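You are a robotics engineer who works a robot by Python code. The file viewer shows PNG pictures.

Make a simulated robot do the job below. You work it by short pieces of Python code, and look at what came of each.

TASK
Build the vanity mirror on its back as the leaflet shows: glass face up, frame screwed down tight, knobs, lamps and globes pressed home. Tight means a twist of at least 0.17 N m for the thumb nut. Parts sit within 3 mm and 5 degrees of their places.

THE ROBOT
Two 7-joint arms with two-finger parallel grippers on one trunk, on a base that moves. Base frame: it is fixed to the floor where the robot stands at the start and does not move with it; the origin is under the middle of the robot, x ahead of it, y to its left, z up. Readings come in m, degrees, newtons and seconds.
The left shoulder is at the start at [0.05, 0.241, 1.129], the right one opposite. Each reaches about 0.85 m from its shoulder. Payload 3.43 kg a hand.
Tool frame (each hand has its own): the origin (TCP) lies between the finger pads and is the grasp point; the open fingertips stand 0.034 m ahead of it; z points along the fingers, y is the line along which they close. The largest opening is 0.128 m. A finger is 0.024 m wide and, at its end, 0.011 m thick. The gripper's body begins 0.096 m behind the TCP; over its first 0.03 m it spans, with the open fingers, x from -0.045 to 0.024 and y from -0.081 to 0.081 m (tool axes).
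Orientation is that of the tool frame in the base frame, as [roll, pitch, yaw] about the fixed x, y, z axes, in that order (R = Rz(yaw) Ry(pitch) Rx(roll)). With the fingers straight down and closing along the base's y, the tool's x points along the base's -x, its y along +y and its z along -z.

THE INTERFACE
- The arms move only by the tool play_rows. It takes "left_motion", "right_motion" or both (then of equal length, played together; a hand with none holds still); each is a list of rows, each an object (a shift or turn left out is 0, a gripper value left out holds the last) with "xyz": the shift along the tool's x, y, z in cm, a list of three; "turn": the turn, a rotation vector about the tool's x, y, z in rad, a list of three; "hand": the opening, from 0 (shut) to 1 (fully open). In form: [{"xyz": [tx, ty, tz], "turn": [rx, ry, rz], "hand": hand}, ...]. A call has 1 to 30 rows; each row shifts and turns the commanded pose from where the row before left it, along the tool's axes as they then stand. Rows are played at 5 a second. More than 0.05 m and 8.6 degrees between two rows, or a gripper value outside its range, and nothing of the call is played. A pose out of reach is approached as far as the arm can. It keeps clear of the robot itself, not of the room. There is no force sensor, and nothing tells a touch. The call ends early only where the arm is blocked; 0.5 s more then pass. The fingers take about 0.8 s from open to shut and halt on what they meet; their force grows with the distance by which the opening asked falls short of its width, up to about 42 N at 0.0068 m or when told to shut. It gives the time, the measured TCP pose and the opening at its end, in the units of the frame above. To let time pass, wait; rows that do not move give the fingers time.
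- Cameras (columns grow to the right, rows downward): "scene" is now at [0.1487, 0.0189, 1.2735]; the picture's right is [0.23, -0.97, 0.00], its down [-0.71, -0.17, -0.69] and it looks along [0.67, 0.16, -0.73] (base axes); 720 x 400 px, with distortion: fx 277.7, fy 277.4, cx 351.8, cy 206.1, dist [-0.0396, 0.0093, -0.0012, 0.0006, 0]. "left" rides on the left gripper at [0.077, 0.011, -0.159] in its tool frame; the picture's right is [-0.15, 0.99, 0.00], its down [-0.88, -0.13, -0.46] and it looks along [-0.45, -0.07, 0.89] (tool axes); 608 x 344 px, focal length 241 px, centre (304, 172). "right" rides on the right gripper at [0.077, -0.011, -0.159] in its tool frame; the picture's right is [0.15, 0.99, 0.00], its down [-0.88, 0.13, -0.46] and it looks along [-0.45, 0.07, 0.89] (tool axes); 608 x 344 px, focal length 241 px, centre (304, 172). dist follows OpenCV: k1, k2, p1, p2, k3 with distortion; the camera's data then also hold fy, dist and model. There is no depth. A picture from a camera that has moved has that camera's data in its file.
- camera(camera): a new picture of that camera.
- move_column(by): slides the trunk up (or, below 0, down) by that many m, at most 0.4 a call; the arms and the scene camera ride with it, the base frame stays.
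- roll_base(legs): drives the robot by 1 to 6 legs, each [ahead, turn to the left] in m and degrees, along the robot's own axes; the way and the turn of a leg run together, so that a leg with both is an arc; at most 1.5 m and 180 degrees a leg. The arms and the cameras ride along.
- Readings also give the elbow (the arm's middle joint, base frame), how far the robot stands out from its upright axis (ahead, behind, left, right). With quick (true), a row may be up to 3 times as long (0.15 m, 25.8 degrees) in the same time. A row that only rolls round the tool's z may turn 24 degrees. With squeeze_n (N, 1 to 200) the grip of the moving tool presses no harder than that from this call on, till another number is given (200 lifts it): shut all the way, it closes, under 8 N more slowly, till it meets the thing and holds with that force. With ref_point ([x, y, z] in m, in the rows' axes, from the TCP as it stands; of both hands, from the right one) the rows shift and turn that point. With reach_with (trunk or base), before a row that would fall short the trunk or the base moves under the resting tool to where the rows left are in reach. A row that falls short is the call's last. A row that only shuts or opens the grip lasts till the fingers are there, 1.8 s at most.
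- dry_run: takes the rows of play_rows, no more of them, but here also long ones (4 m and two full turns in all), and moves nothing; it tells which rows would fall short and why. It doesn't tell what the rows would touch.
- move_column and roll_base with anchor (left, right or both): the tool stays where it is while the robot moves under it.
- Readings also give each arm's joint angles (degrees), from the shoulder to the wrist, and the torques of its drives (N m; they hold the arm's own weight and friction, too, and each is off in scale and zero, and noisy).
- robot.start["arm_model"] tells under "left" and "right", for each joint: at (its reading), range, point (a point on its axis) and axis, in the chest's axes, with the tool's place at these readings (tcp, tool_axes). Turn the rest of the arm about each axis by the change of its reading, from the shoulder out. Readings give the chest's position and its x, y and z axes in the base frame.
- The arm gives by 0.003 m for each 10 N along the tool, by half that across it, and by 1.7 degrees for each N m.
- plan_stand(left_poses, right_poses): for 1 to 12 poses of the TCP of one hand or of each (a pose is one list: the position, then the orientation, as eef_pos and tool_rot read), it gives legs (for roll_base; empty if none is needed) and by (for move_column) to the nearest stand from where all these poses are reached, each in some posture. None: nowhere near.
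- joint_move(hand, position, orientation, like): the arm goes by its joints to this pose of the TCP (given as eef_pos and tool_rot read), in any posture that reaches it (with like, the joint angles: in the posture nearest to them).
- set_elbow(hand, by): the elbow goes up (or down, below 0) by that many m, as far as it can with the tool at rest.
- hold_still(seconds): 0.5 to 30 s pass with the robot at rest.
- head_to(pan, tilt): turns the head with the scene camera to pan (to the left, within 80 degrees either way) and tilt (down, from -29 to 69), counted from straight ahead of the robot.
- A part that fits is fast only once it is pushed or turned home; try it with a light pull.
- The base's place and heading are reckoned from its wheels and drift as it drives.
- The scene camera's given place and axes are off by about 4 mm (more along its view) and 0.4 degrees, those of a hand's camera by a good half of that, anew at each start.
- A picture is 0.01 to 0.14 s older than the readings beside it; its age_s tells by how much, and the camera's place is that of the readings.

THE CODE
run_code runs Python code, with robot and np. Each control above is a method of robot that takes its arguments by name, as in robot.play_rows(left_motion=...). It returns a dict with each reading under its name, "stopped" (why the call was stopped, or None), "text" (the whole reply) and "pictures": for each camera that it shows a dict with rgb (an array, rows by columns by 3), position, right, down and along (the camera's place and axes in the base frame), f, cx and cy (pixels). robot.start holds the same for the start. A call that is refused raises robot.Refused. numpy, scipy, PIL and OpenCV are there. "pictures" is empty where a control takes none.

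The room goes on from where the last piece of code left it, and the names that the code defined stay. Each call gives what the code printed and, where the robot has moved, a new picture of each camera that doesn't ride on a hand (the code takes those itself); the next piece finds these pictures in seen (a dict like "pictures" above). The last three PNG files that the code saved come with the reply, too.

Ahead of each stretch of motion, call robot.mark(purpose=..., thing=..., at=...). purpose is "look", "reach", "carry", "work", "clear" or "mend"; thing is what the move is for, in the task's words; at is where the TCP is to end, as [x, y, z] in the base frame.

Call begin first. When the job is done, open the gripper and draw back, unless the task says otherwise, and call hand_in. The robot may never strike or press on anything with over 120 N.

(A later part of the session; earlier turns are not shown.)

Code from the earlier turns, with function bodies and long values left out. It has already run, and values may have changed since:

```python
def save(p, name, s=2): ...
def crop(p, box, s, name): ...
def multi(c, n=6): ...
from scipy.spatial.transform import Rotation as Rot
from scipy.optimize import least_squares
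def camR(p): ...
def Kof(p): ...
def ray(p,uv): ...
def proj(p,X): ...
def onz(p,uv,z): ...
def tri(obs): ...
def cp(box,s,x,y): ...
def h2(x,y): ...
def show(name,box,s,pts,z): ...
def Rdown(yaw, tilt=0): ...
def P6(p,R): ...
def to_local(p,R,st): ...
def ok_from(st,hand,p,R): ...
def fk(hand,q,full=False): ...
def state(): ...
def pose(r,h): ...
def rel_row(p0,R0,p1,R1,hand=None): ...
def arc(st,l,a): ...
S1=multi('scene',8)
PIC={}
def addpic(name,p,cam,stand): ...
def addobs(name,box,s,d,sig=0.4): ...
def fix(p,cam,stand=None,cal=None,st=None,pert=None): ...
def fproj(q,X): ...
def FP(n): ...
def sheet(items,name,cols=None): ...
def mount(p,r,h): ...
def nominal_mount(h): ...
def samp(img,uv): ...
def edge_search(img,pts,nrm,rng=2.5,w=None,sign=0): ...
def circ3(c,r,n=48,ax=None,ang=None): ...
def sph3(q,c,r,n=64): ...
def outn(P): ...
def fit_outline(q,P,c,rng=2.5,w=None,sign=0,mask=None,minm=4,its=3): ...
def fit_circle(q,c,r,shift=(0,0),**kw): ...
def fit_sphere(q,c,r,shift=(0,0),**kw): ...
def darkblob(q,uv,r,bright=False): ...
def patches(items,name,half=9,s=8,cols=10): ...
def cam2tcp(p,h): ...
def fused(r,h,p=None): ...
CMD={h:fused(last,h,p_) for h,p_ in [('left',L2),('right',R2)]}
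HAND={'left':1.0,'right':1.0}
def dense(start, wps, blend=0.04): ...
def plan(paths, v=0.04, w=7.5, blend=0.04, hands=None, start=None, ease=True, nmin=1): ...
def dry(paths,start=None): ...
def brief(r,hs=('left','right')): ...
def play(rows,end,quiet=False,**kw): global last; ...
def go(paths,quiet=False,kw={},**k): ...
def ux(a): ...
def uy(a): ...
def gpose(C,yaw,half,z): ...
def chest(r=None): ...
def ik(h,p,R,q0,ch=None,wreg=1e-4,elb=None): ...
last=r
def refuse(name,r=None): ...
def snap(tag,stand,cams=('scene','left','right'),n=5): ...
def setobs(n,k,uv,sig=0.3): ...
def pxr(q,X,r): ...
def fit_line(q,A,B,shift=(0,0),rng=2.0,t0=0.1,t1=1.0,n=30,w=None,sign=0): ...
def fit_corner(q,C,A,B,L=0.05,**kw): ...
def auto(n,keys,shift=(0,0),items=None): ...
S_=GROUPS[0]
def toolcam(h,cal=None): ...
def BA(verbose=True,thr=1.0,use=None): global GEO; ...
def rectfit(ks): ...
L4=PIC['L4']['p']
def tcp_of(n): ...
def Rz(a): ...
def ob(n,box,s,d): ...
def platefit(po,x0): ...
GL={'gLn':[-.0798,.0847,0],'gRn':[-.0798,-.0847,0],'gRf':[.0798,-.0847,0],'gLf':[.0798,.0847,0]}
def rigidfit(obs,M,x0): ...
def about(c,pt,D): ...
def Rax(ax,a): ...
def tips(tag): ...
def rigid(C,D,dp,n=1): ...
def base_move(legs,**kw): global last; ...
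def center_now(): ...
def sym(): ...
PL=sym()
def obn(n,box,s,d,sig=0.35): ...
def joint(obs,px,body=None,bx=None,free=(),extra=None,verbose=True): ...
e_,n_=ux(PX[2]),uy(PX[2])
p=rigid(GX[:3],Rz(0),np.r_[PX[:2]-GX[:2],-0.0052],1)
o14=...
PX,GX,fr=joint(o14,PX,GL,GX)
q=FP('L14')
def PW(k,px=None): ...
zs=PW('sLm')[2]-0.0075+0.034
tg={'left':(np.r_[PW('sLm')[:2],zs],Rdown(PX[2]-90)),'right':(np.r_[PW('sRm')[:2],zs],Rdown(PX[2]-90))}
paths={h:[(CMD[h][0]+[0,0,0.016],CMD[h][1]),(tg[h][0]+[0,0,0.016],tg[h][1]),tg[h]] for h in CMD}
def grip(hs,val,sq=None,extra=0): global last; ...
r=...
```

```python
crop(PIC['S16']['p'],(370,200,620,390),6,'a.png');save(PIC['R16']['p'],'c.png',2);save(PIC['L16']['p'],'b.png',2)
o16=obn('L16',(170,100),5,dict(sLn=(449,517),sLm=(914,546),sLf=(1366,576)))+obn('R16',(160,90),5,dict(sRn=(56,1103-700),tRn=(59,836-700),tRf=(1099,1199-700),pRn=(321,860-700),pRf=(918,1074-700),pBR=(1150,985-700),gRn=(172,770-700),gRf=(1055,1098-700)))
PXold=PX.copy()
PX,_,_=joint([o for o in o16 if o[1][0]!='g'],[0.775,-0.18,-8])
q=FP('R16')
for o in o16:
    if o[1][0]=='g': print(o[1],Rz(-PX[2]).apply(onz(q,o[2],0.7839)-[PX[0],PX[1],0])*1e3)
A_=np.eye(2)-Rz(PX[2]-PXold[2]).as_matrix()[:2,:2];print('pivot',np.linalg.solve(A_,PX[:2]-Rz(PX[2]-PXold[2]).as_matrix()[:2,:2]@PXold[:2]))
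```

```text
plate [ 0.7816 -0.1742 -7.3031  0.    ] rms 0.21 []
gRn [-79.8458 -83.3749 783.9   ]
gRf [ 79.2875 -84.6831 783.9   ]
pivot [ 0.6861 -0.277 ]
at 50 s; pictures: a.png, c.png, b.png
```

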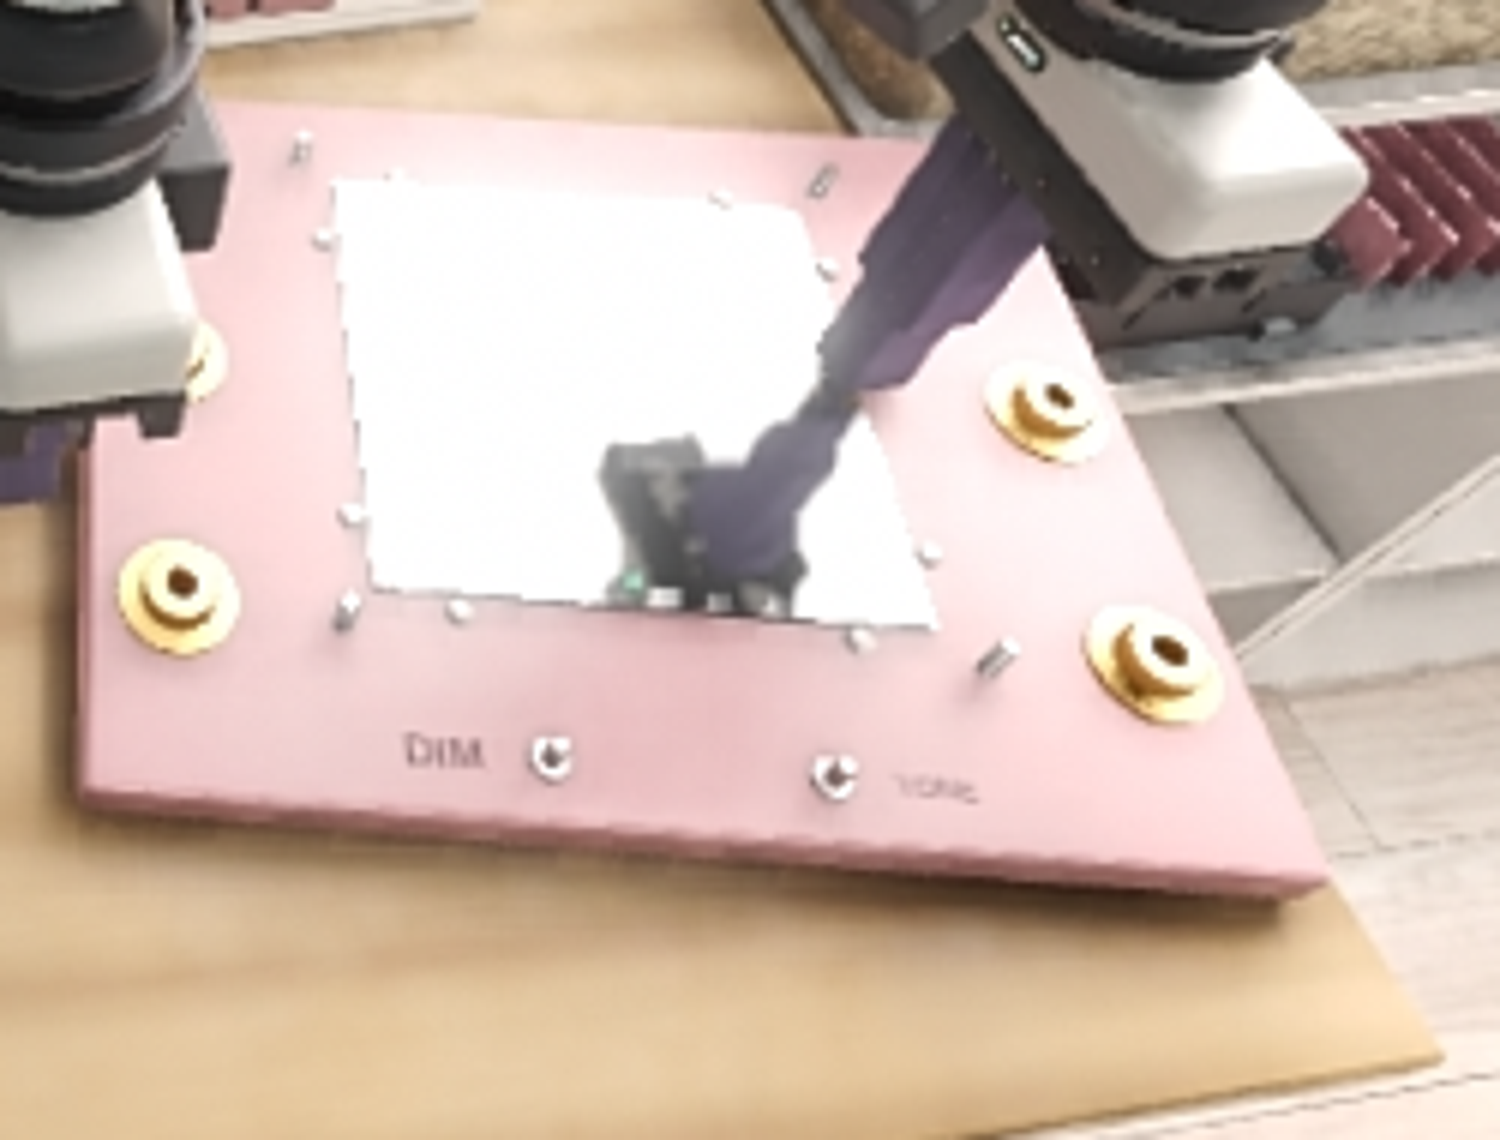

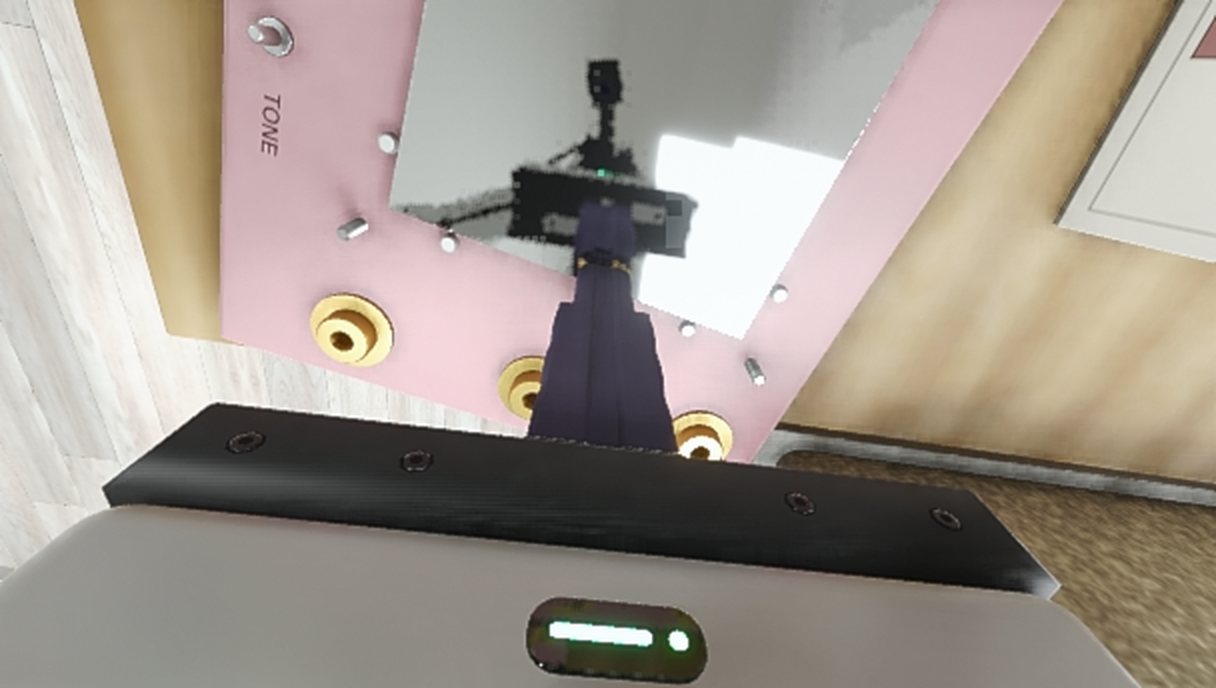

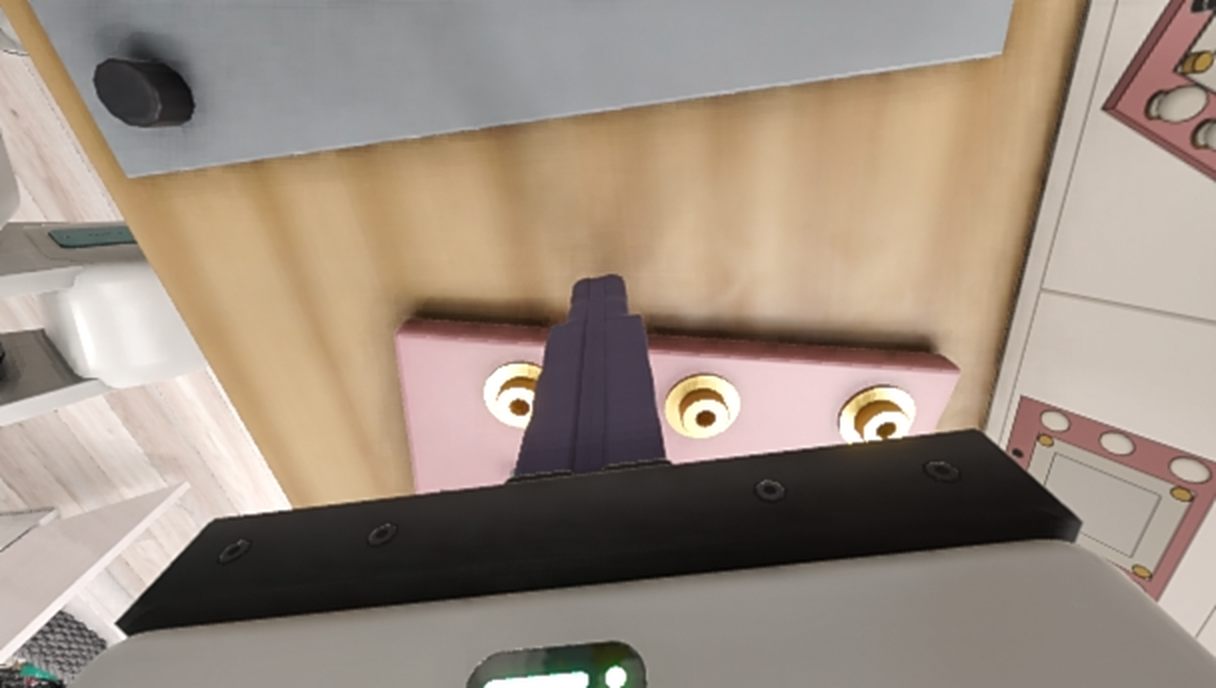

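```python
S=FP('S16');S_2=FP('S2')
print('basket top corner',tri([(S,np.array([545,175.])),(S_2,np.array([573,184.]))]))
print('basket bottom',tri([(S,np.array([527,219.])),(S_2,np.array([560,227.]))]))
print('basket top far',tri([(S,np.array([463,101.])),(S_2,np.array([519,107.]))]))
print('table corner',onz(S,cp((370,200),6,1445,1055),0.764))
for nm,xy in dict(Ln=(85,790),Rn=(1328,880)).items(): print(nm,Rz(-PX[2]).apply(onz(S,cp((370,200),6,*xy),0.779)-[PX[0],PX[1],0]))
print(Rz(-PX[2]).apply(onz(FP('L16'),h2(960,370),0.779)-[PX[0],PX[1],0]))
print('leaflet',onz(FP('S2'),np.array([322,206.]),0.765),onz(FP('S2'),np.array([492,205.]),0.765),onz(S,np.array([282,220.]),0.765),onz(S,np.array([449,203.]),0.765))
crop(PIC['S16']['p'],(440,80,720,280),5,'a.png')
```

```text
basket top corner (array([ 0.5703, -0.0024,  1.1866]), [array([-20.9,  23.4]), array([ 21.2, -19.2])])
basket bottom (array([ 0.8333, -0.2751,  0.8517]), [array([-4.9,  1.1]), array([ 5.4, -0.7])])
basket top far (array([ 0.8731, -0.1056,  1.0753]), [array([0.7, 4.1]), array([-0.2, -4.1])])
table corner [ 0.5746 -0.3426  0.764 ]
Ln [-0.1463  0.1729  0.779 ]
Rn [-0.1454 -0.1718  0.779 ]
[0.1195 0.1739 0.779 ]
leaflet [0.9244 0.2285 0.765 ] [ 0.9674 -0.196   0.765 ] [0.9314 0.2282 0.765 ] [ 0.9693 -0.1868  0.765 ]
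at 50 s; pictures: a.png
```

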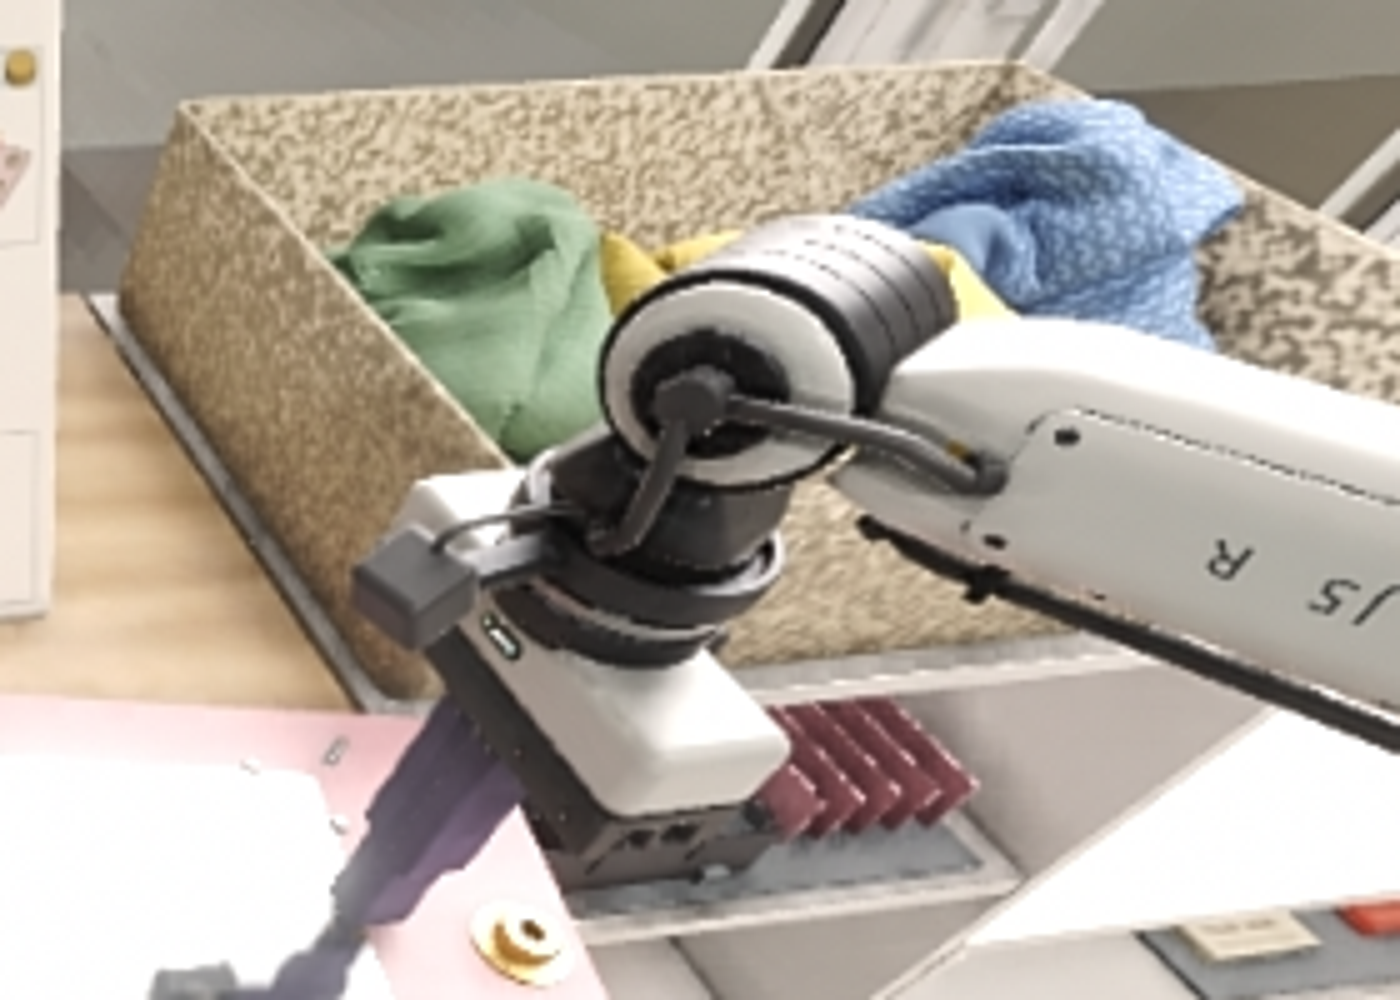

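```python
print('shelf corner',tri([(S,cp((440,80),5,362,713)),(FP('R16'),h2(765,428))]))
for z in (0.72,0.75): print(z,onz(S,cp((440,80),5,362,713),z),onz(S,cp((440,80),5,415,700),z),onz(S,cp((440,80),5,1090,630),z))
b=onz(S,cp((440,80),5,415,700),0.75)
S11=FP('S11')
for z in (0.85,0.88,0.9,0.92): print(z,onz(S11,np.array([545,175.]),z),onz(FP('S1'),np.array([643,172.]),z))
sheet([(PIC['S14']['p'],(500,140,620,240),6),(S1,(600,130,720,230),6)],'a.png')
```

```text
shelf corner (array([ 0.8731, -0.3001,  0.7963]), [array([2.2, 0.3]), array([ 3.2, -3.5])])
0.72 [ 0.9359 -0.3548  0.72  ] [ 0.9433 -0.3868  0.72  ] [ 0.9744 -0.7919  0.72  ]
0.75 [ 0.9116 -0.3315  0.75  ] [ 0.9186 -0.3617  0.75  ] [ 0.9479 -0.7447  0.75  ]
0.85 [ 0.9673 -0.3939  0.85  ] [ 1.1047 -0.3888  0.85  ]
0.88 [ 0.9331 -0.3604  0.88  ] [ 1.0558 -0.3515  0.88  ]
0.9 [ 0.9103 -0.3381  0.9   ] [ 1.0231 -0.3266  0.9   ]
0.92 [ 0.8875 -0.3157  0.92  ] [ 0.9905 -0.3017  0.92  ]
at 50 s; pictures: a.png
```

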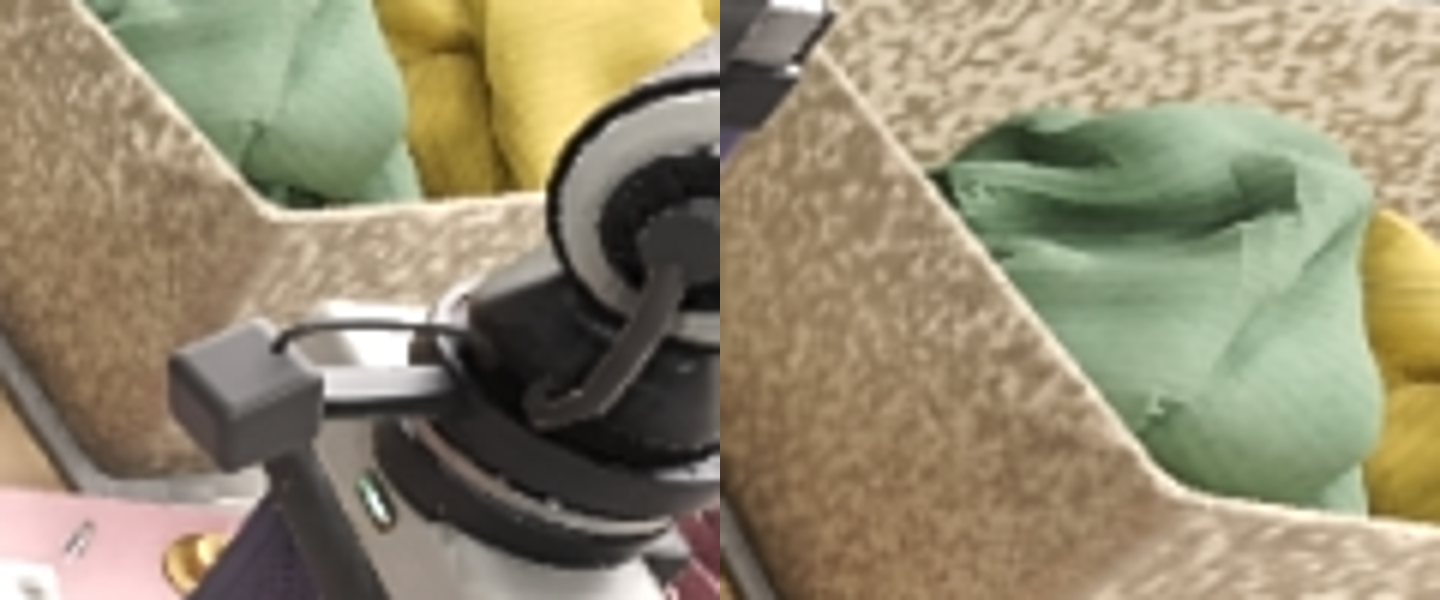

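```python
def both(*plans,delay=None):
    rows={};end={}
    for i,(rw,en,_) in enumerate(plans):
        for h in rw: rows[h]=[{'xyz':[0,0,0]}]*(delay[i] if delay else 0)+rw[h];end[h]=en[h]
    n=max(len(v) for v in rows.values())
    for h in rows: rows[h]=rows[h]+[{'xyz':[0,0,0]}]*(n-len(rows[h]))
    return rows,end
def jac(h,q,pt=(0,0,0)):
    c,A=chest();p0,R0_=fk(h,q);J=[]
    for i in range(7):
        d=np.array(q,float);d[i]+=0.01;p1,R1_=fk(h,d)
        J.append(np.r_[A@((p1+R1_@pt)-(p0+R0_@pt)),A@Rot.from_matrix(R1_@R0_.T).as_rotvec()]/np.radians(0.01))
    return np.array(J).T
def force(h,r,r0,pt=(0,0,0.03)):
    # force that the hand puts on the world, from the change of the joint torques
    J=jac(h,r[h+'_joint angles'],np.array(pt));d=np.array(r[h+'_joint torques'])-r0[h+'_joint torques'];w=1/np.array([.4,.4,.3,.3,.12,.12,.05])
    A=np.c_[J[:3].T,J[5]];x=np.linalg.lstsq(A*w[:,None],d*w,rcond=None)[0];return x
FC,fy,_,_=rectfit(['fLn','fRn','fRf','fLf']);print(rectfit(['fLn','fRn','fRf','fLf']),rectfit(['iLn','iRn','iRf','iLf']),rectfit(['hLn','hRn','hRf','hLf']))
FG=FC-ux(fy)*0.0877
Rp=Rdown(PX[2]-90,-1.5);P0=np.r_[PW(np.array([0.04,-0.174-0.012-0.008,0]))[:2],0.769+0.034]
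pr=[(CMD['right'][0]+[0,0,0.025],CMD['right'][1]),(np.r_[P0[:2],0.843],Rp),(P0,Rp)]
pl=[(CMD['left'][0]+[0,0,0.075],CMD['left'][1]),(np.r_[FG[:2],0.895],Rdown(fy-90))]
print(dry({'right':pr}),dry({'left':pl}))
robot.mark(purpose='mend',thing='base plate of the mirror',at=P0.tolist())
r0=play(*both(plan({'right':pr},v=[0.015,0.025,0.012],blend=0.012),plan({'left':pl},v=0.04,blend=0.05,hands={'left':(0.056/0.128,1,1.6)})),squeeze_n=200)
r=go({'right':[(P0+[0.003,0.034,0],Rp)]},v=0.006);F=force('right',r,r0);print(F)
if np.linalg.norm(F[:3])<35:
    r=go({'right':[(P0+[0.007,0.074,0],Rz(5)*Rp)]},v=0.006);print(force('right',r,r0))
snap('17',3,n=4);save(PIC['L17']['p'],'b.png',2);save(PIC['R17']['p'],'c.png',2)
```

```text
(array([0.7693, 0.4679, 0.7808]), np.float64(4.3667731103642575), np.float64(0.20835890498327173), np.float64(0.21903718190258115)) (array([0.7692, 0.4672, 0.7808]), np.float64(4.2531676848336355), np.float64(0.1428098326888504), np.float64(0.15150540512724078)) (array([0.7693, 0.4677, 0.7811]), np.float64(4.337437531261004), np.float64(0.1817288645530387), np.float64(0.19172890524824235))
every row is in reach every row is in reach
t 53.1 stopped None chest z 1.1285
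right [ 0.7955 -0.3729  0.8029] err mm [-1.1 -1.2 -0.1] deg [-0.2  0.3 -0.2] open 0.0 
   q [82.3, 41.9, -93.6, 66.4, -90.4, 79.6, -73.9] tau [15.55, 0.56, 5.21, -0.13, 0.1, -0.02, 0.14]
left [0.6811 0.4609 0.8946] err mm [-0.8 -0.3 -0.4] deg [-0.   0.3  0.3] open 0.056 
   q [83.0, 114.6, -84.3, 134.4, 91.8, -87.8, -49.6] tau [0.48, 0.66, 5.46, -0.57, -0.14, -0.1, 0.02]
{"left joints allow a turn about the tool's z of": [120.0, -220.0], "right joints allow a turn about the tool's z of": [240.0, -90.0]}
t 54.7 stopped None chest z 1.1286
right [ 0.7948 -0.3634  0.8026] err mm [ -4.8 -25.7  -0.4] deg [-3.1  0.3 -1.3] open 0.0 
   q [82.8, 41.2, -94.4, 69.8, -93.7, 80.1, -68.1] tau [11.21, -20.09, 10.5, 12.74, 10.7, -3.33, 0.15]
{"right joints allow a turn about the tool's z of": [240.0, -100.0]}
[ 2.6536 40.6529 -3.2452 -0.0591]
at 55 s; pictures: scene, b.png, c.png
```

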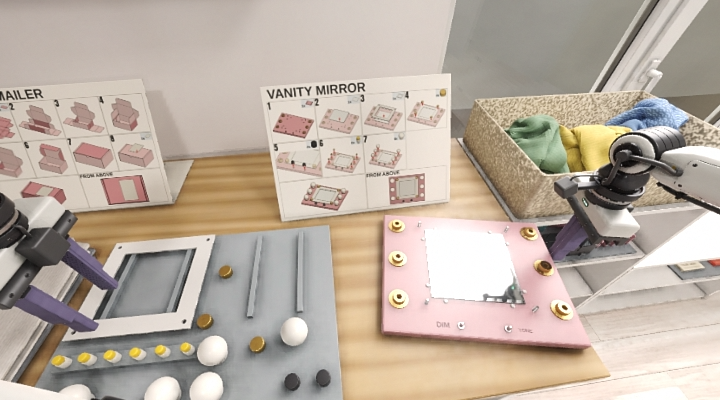

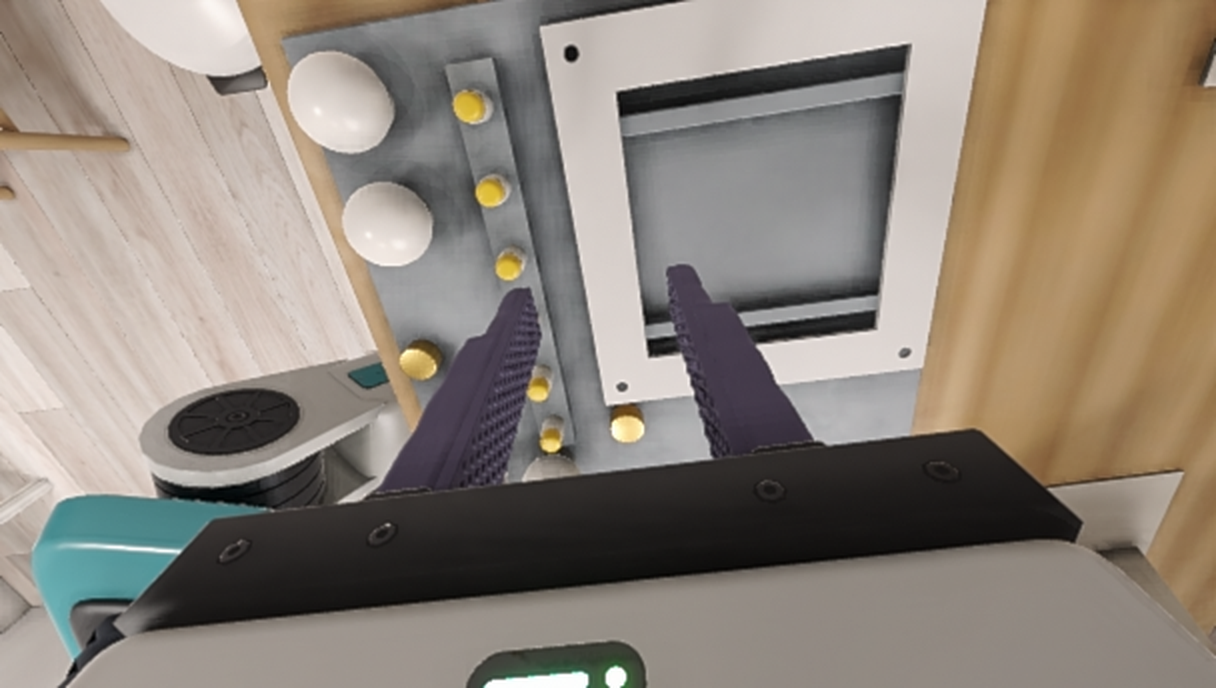

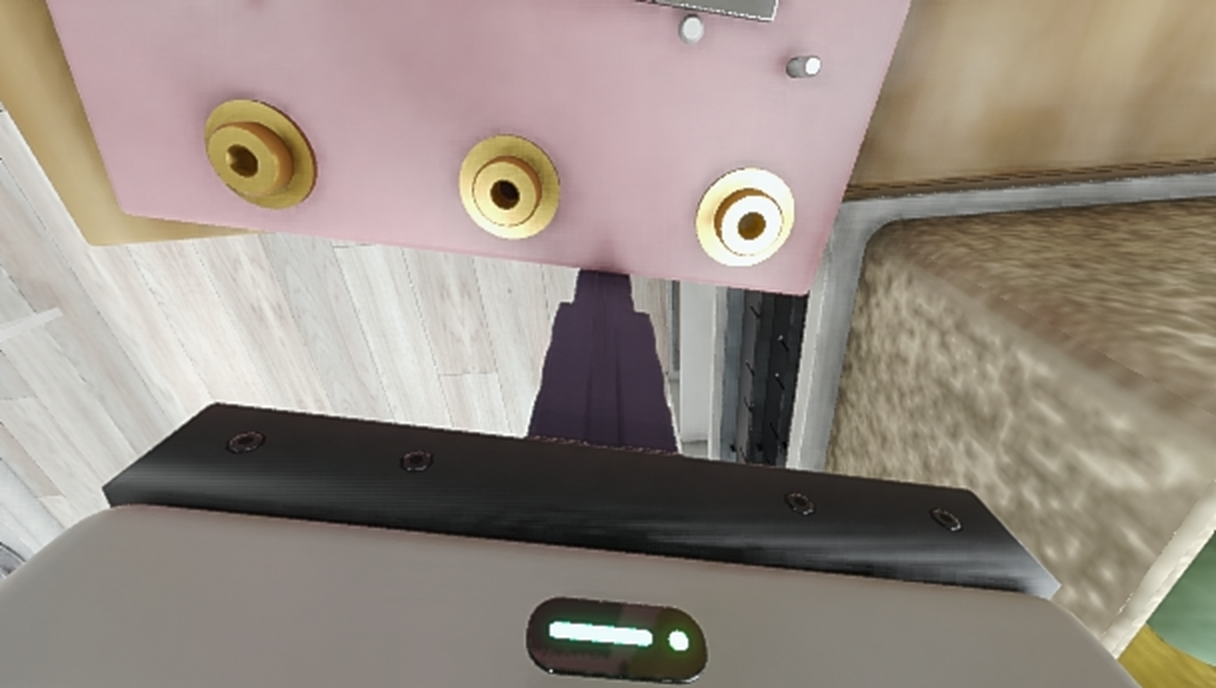

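```python
def plate_auto(n,keys,px=None,shift=(0,0),items=None):
    q=FP(n);out=[]
    for k in keys:
        W=PW(k,px);uv0=fproj(q,W)[0]+shift;rp=pxr(q,W,0.0047);ex=[]
        uv=darkblob(q,uv0,max(rp,2.2))
        if uv is None: continue
        if rp>4.2:
            f=fit_circle(q,W,0.00475,shift=uv-fproj(q,W)[0],rng=2.0,w=[1,1,1],sign=1)
            if f and f['inl']>0.5 and abs(f['s']-1)<0.15: uv=f['uv'];ex=[(f['P'],'lime')]
        out.append((n,k,uv,0.25))
        if items is not None: items.append((q,n+k,uv,[(uv,'red')]+ex))
    return out
it=[];o17=plate_auto('S17',S_,items=it)+plate_auto('R17',['sRn','sRm','sRf'],items=it);patches(it,'a.png',half=12,s=6)
o17+=obn('R17',(0,0),2,dict(pRf=(691,29),tRf=(811,65)),0.5)
PX,_,_=joint(o17,PX)
f=lambda x:np.concatenate([(fproj(FP(n),Rot.from_euler('xyz',x[3:],degrees=True).apply(PL[k]-[0,0,0.78])+x[:3])[0]-uv)/s for n,k,uv,s in o17])
s=least_squares(f,[PX[0],PX[1],0.78,0,0,PX[2]],x_scale=[1e-3]*3+[.3]*3);print(s.x,np.sqrt(np.diag(np.linalg.inv(s.jac.T@s.jac))))
print('table edge',onz(FP('R17'),np.array([h2(88,246),h2(255,233),h2(850,190),h2(1210,158)]),0.764))
crop(PIC['R17']['p'],(360,60,520,200),8,'b.png');crop(PIC['S17']['p'],(375,300,615,370),6,'c.png')
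```

```text
plate [ 0.7804 -0.1744 -7.1995  0.0001] rms 0.34 [('S17', 'sRm', [1.0, -0.6])]
[ 0.7804 -0.1744  0.7801  0.0638  0.0343 -7.1889] [0.0002 0.0001 0.0004 0.1407 0.1621 0.0577]
table edge [[ 0.579  -0.3454  0.764 ]
 [ 0.6511 -0.34    0.764 ]
 [ 0.8937 -0.3229  0.764 ]
 [ 1.0294 -0.3111  0.764 ]]
at 55 s; pictures: a.png, b.png, c.png
```

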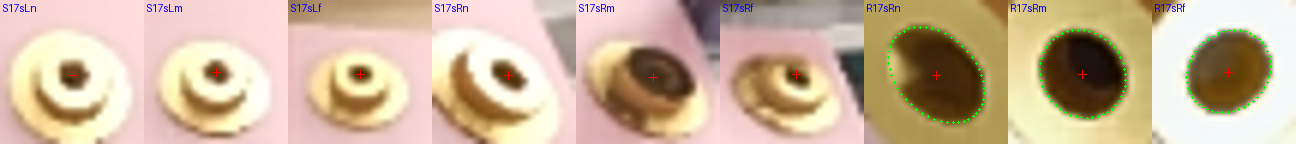

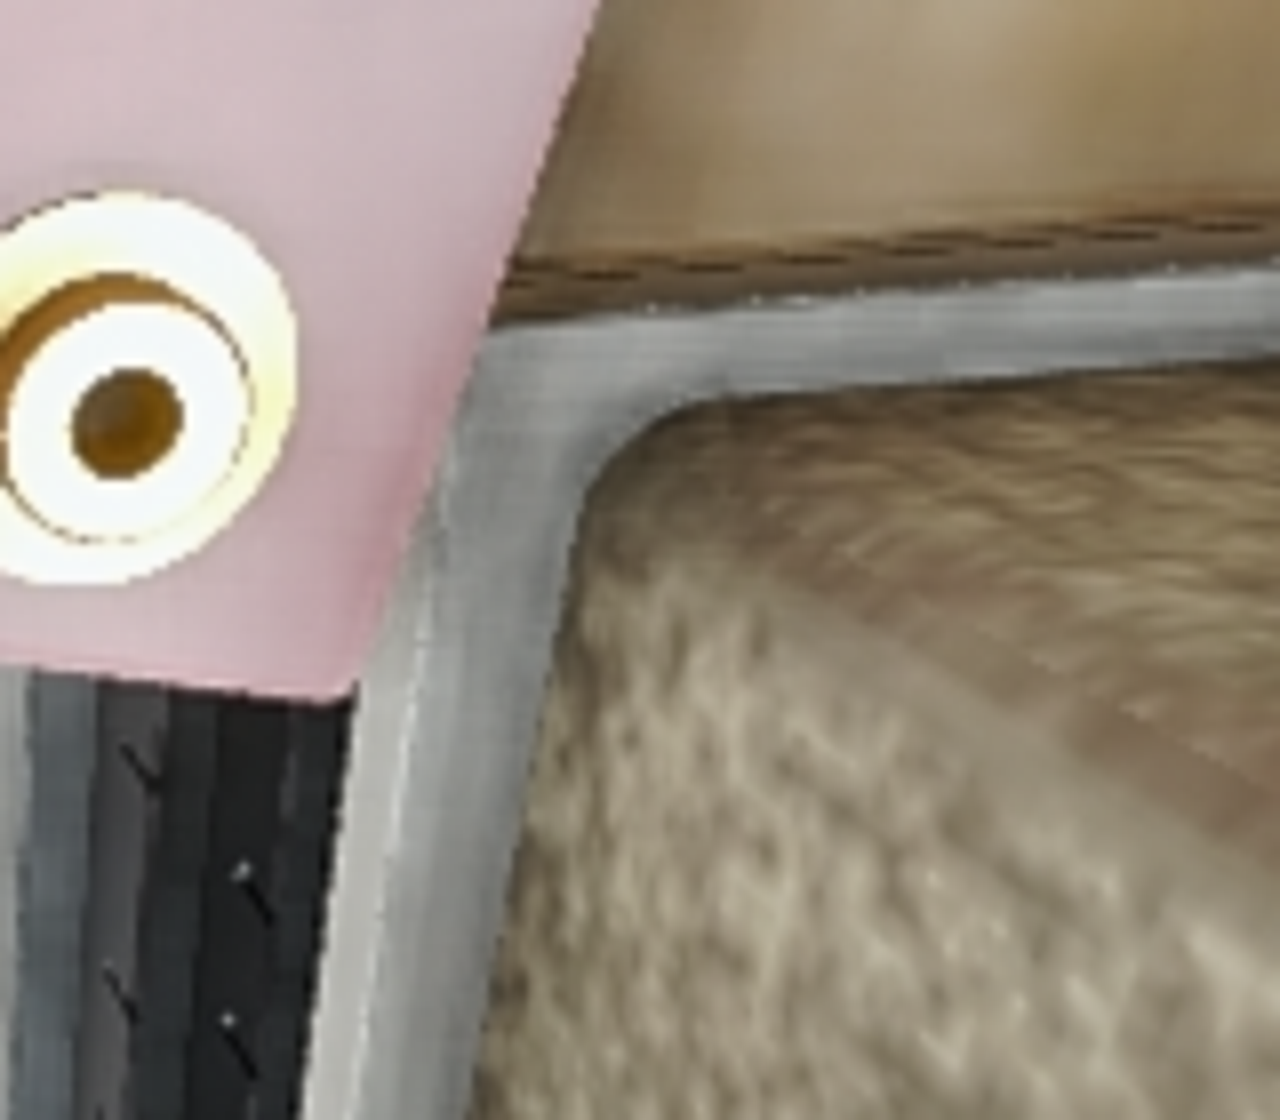

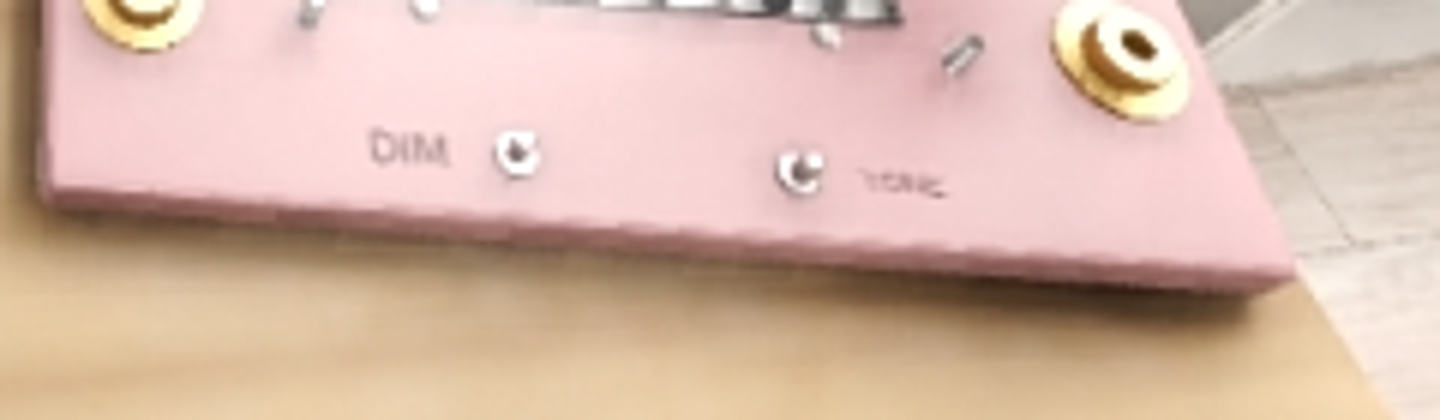

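```python
c=CMD['right']
robot.mark(purpose='mend',thing='base plate of the mirror',at=(c[0]+[0,-0.011,0.008]).tolist())
r=go({'right':[(c[0]+[0,-0.011,0],c[1]),(c[0]+[0,-0.011,0.008],c[1])]},v=[0.006,0.002],blend=0.001);print(force('right',r,r0))
snap('18',3,('scene','right'),n=3);save(PIC['R18']['p'],'c.png',2)
```

```text
t 56.6 stopped None chest z 1.1274
right [ 0.7973 -0.3541  0.8078] err mm [-2.3 -5.4 -3.2] deg [-1.1  0.1  0. ] open 0.0 
   q [82.9, 41.3, -93.6, 69.7, -91.7, 80.1, -69.9] tau [16.72, -3.42, 7.63, 2.45, 2.31, -0.45, 0.15]
{"right joints allow a turn about the tool's z of": [240.0, -100.0]}
[-0.288   8.25    4.196  -0.0225]
at 57 s; pictures: scene, c.png
```

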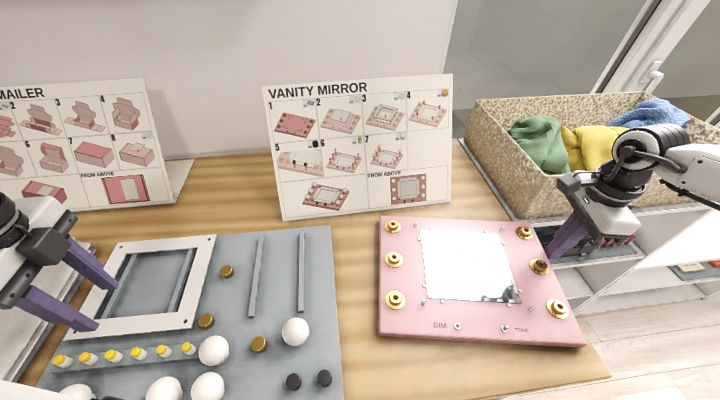

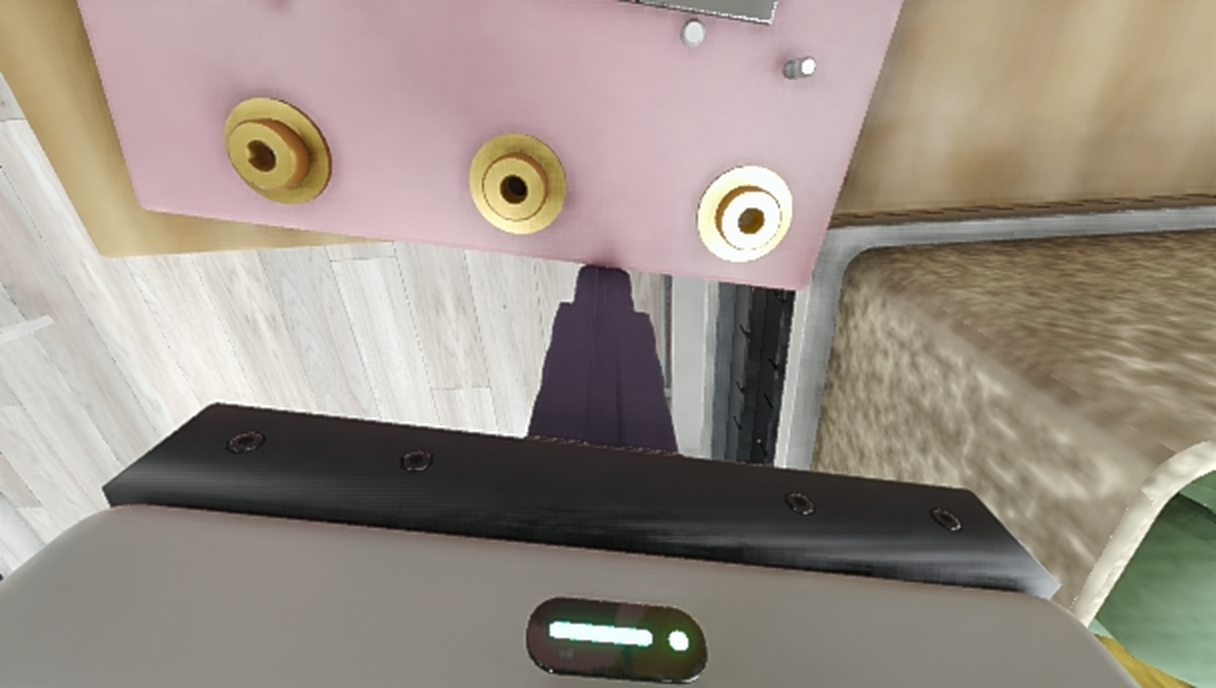

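```python
c=CMD['right'];e1=c[0]+[0.006,0.052,-0.006]
robot.mark(purpose='mend',thing='base plate of the mirror',at=e1.tolist())
r=go({'right':[(c[0]+[0.001,0.010,-0.006],c[1]),(e1,Rz(5)*c[1])]},v=0.007,blend=0.003);print(force('right',r,r0))
snap('19',3,('scene','right'),n=3);save(PIC['R19']['p'],'c.png',2)
```

```text
t 58.9 stopped None chest z 1.1273
right [ 0.8041 -0.3056  0.806 ] err mm [-1.5 -8.9  1. ] deg [-1.4 -0.2 -0.6] open 0.0 
   q [82.7, 37.5, -93.9, 73.4, -93.3, 80.1, -66.6] tau [13.32, -5.2, 7.1, 3.26, 3.19, -1.03, 0.05]
{"right joints allow a turn about the tool's z of": [240.0, -100.0]}
[-0.4439 11.823  -0.9993  0.0592]
at 59 s; pictures: scene, c.png
```

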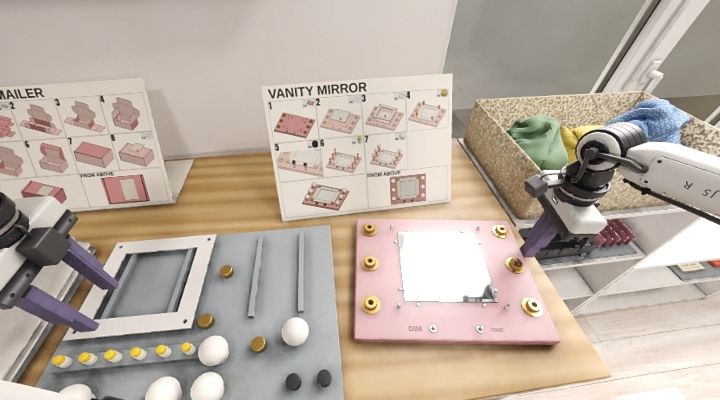

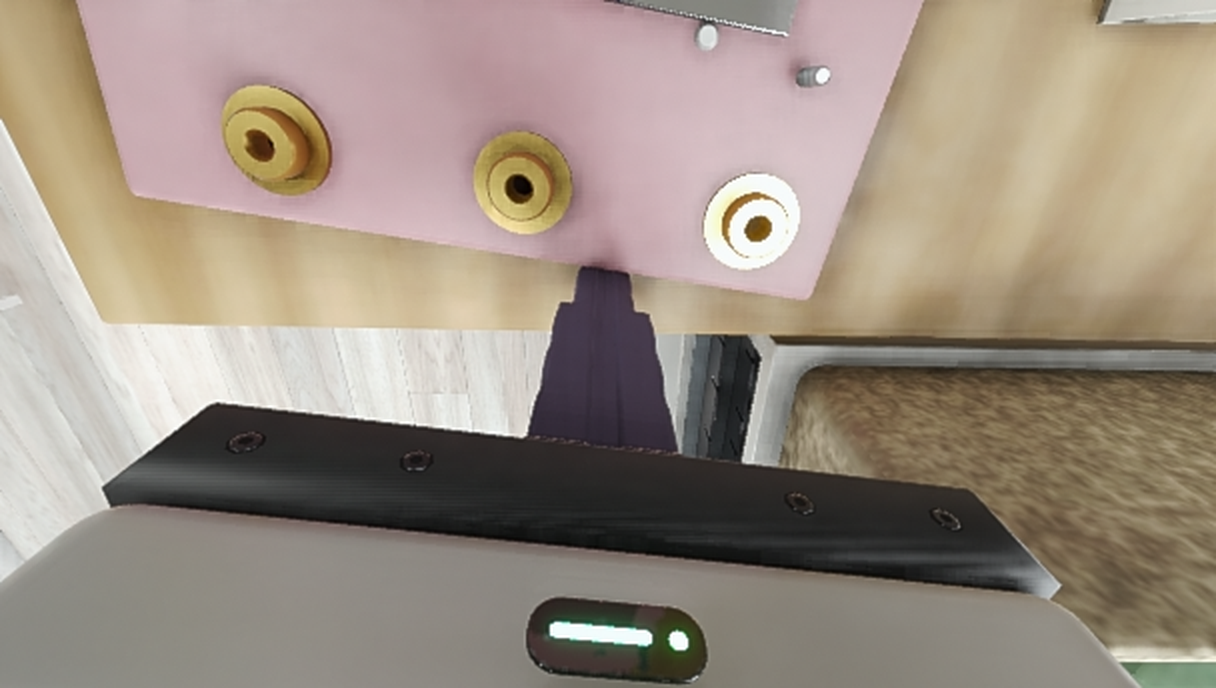

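```python
it=[];o19=plate_auto('S19',['sLn','sLm','sLf','sRn','sRf'],px=[0.772,-0.12,-3.5,0],items=it)+plate_auto('R19',['sRn','sRm','sRf'],px=[0.772,-0.12,-3.5,0],items=it)
auto('L17',['hLn','hRn','hRf','fLn','fRf','iLn','iLf','iRf','b5','b6','mLn'],items=it);auto('S17',['hRn','hRf','hLf','fRn','fRf','fLf','iRn','iRf','iLf','mRf','b1','b2'],items=it)
patches(it,'a.png',half=12,s=6)
crop(PIC['L17']['p'],(130,0,350,240),6,'b.png');crop(L4,(0,0,220,230),6,'c.png')
```

```text
at 59 s; pictures: a.png, b.png, c.png
```

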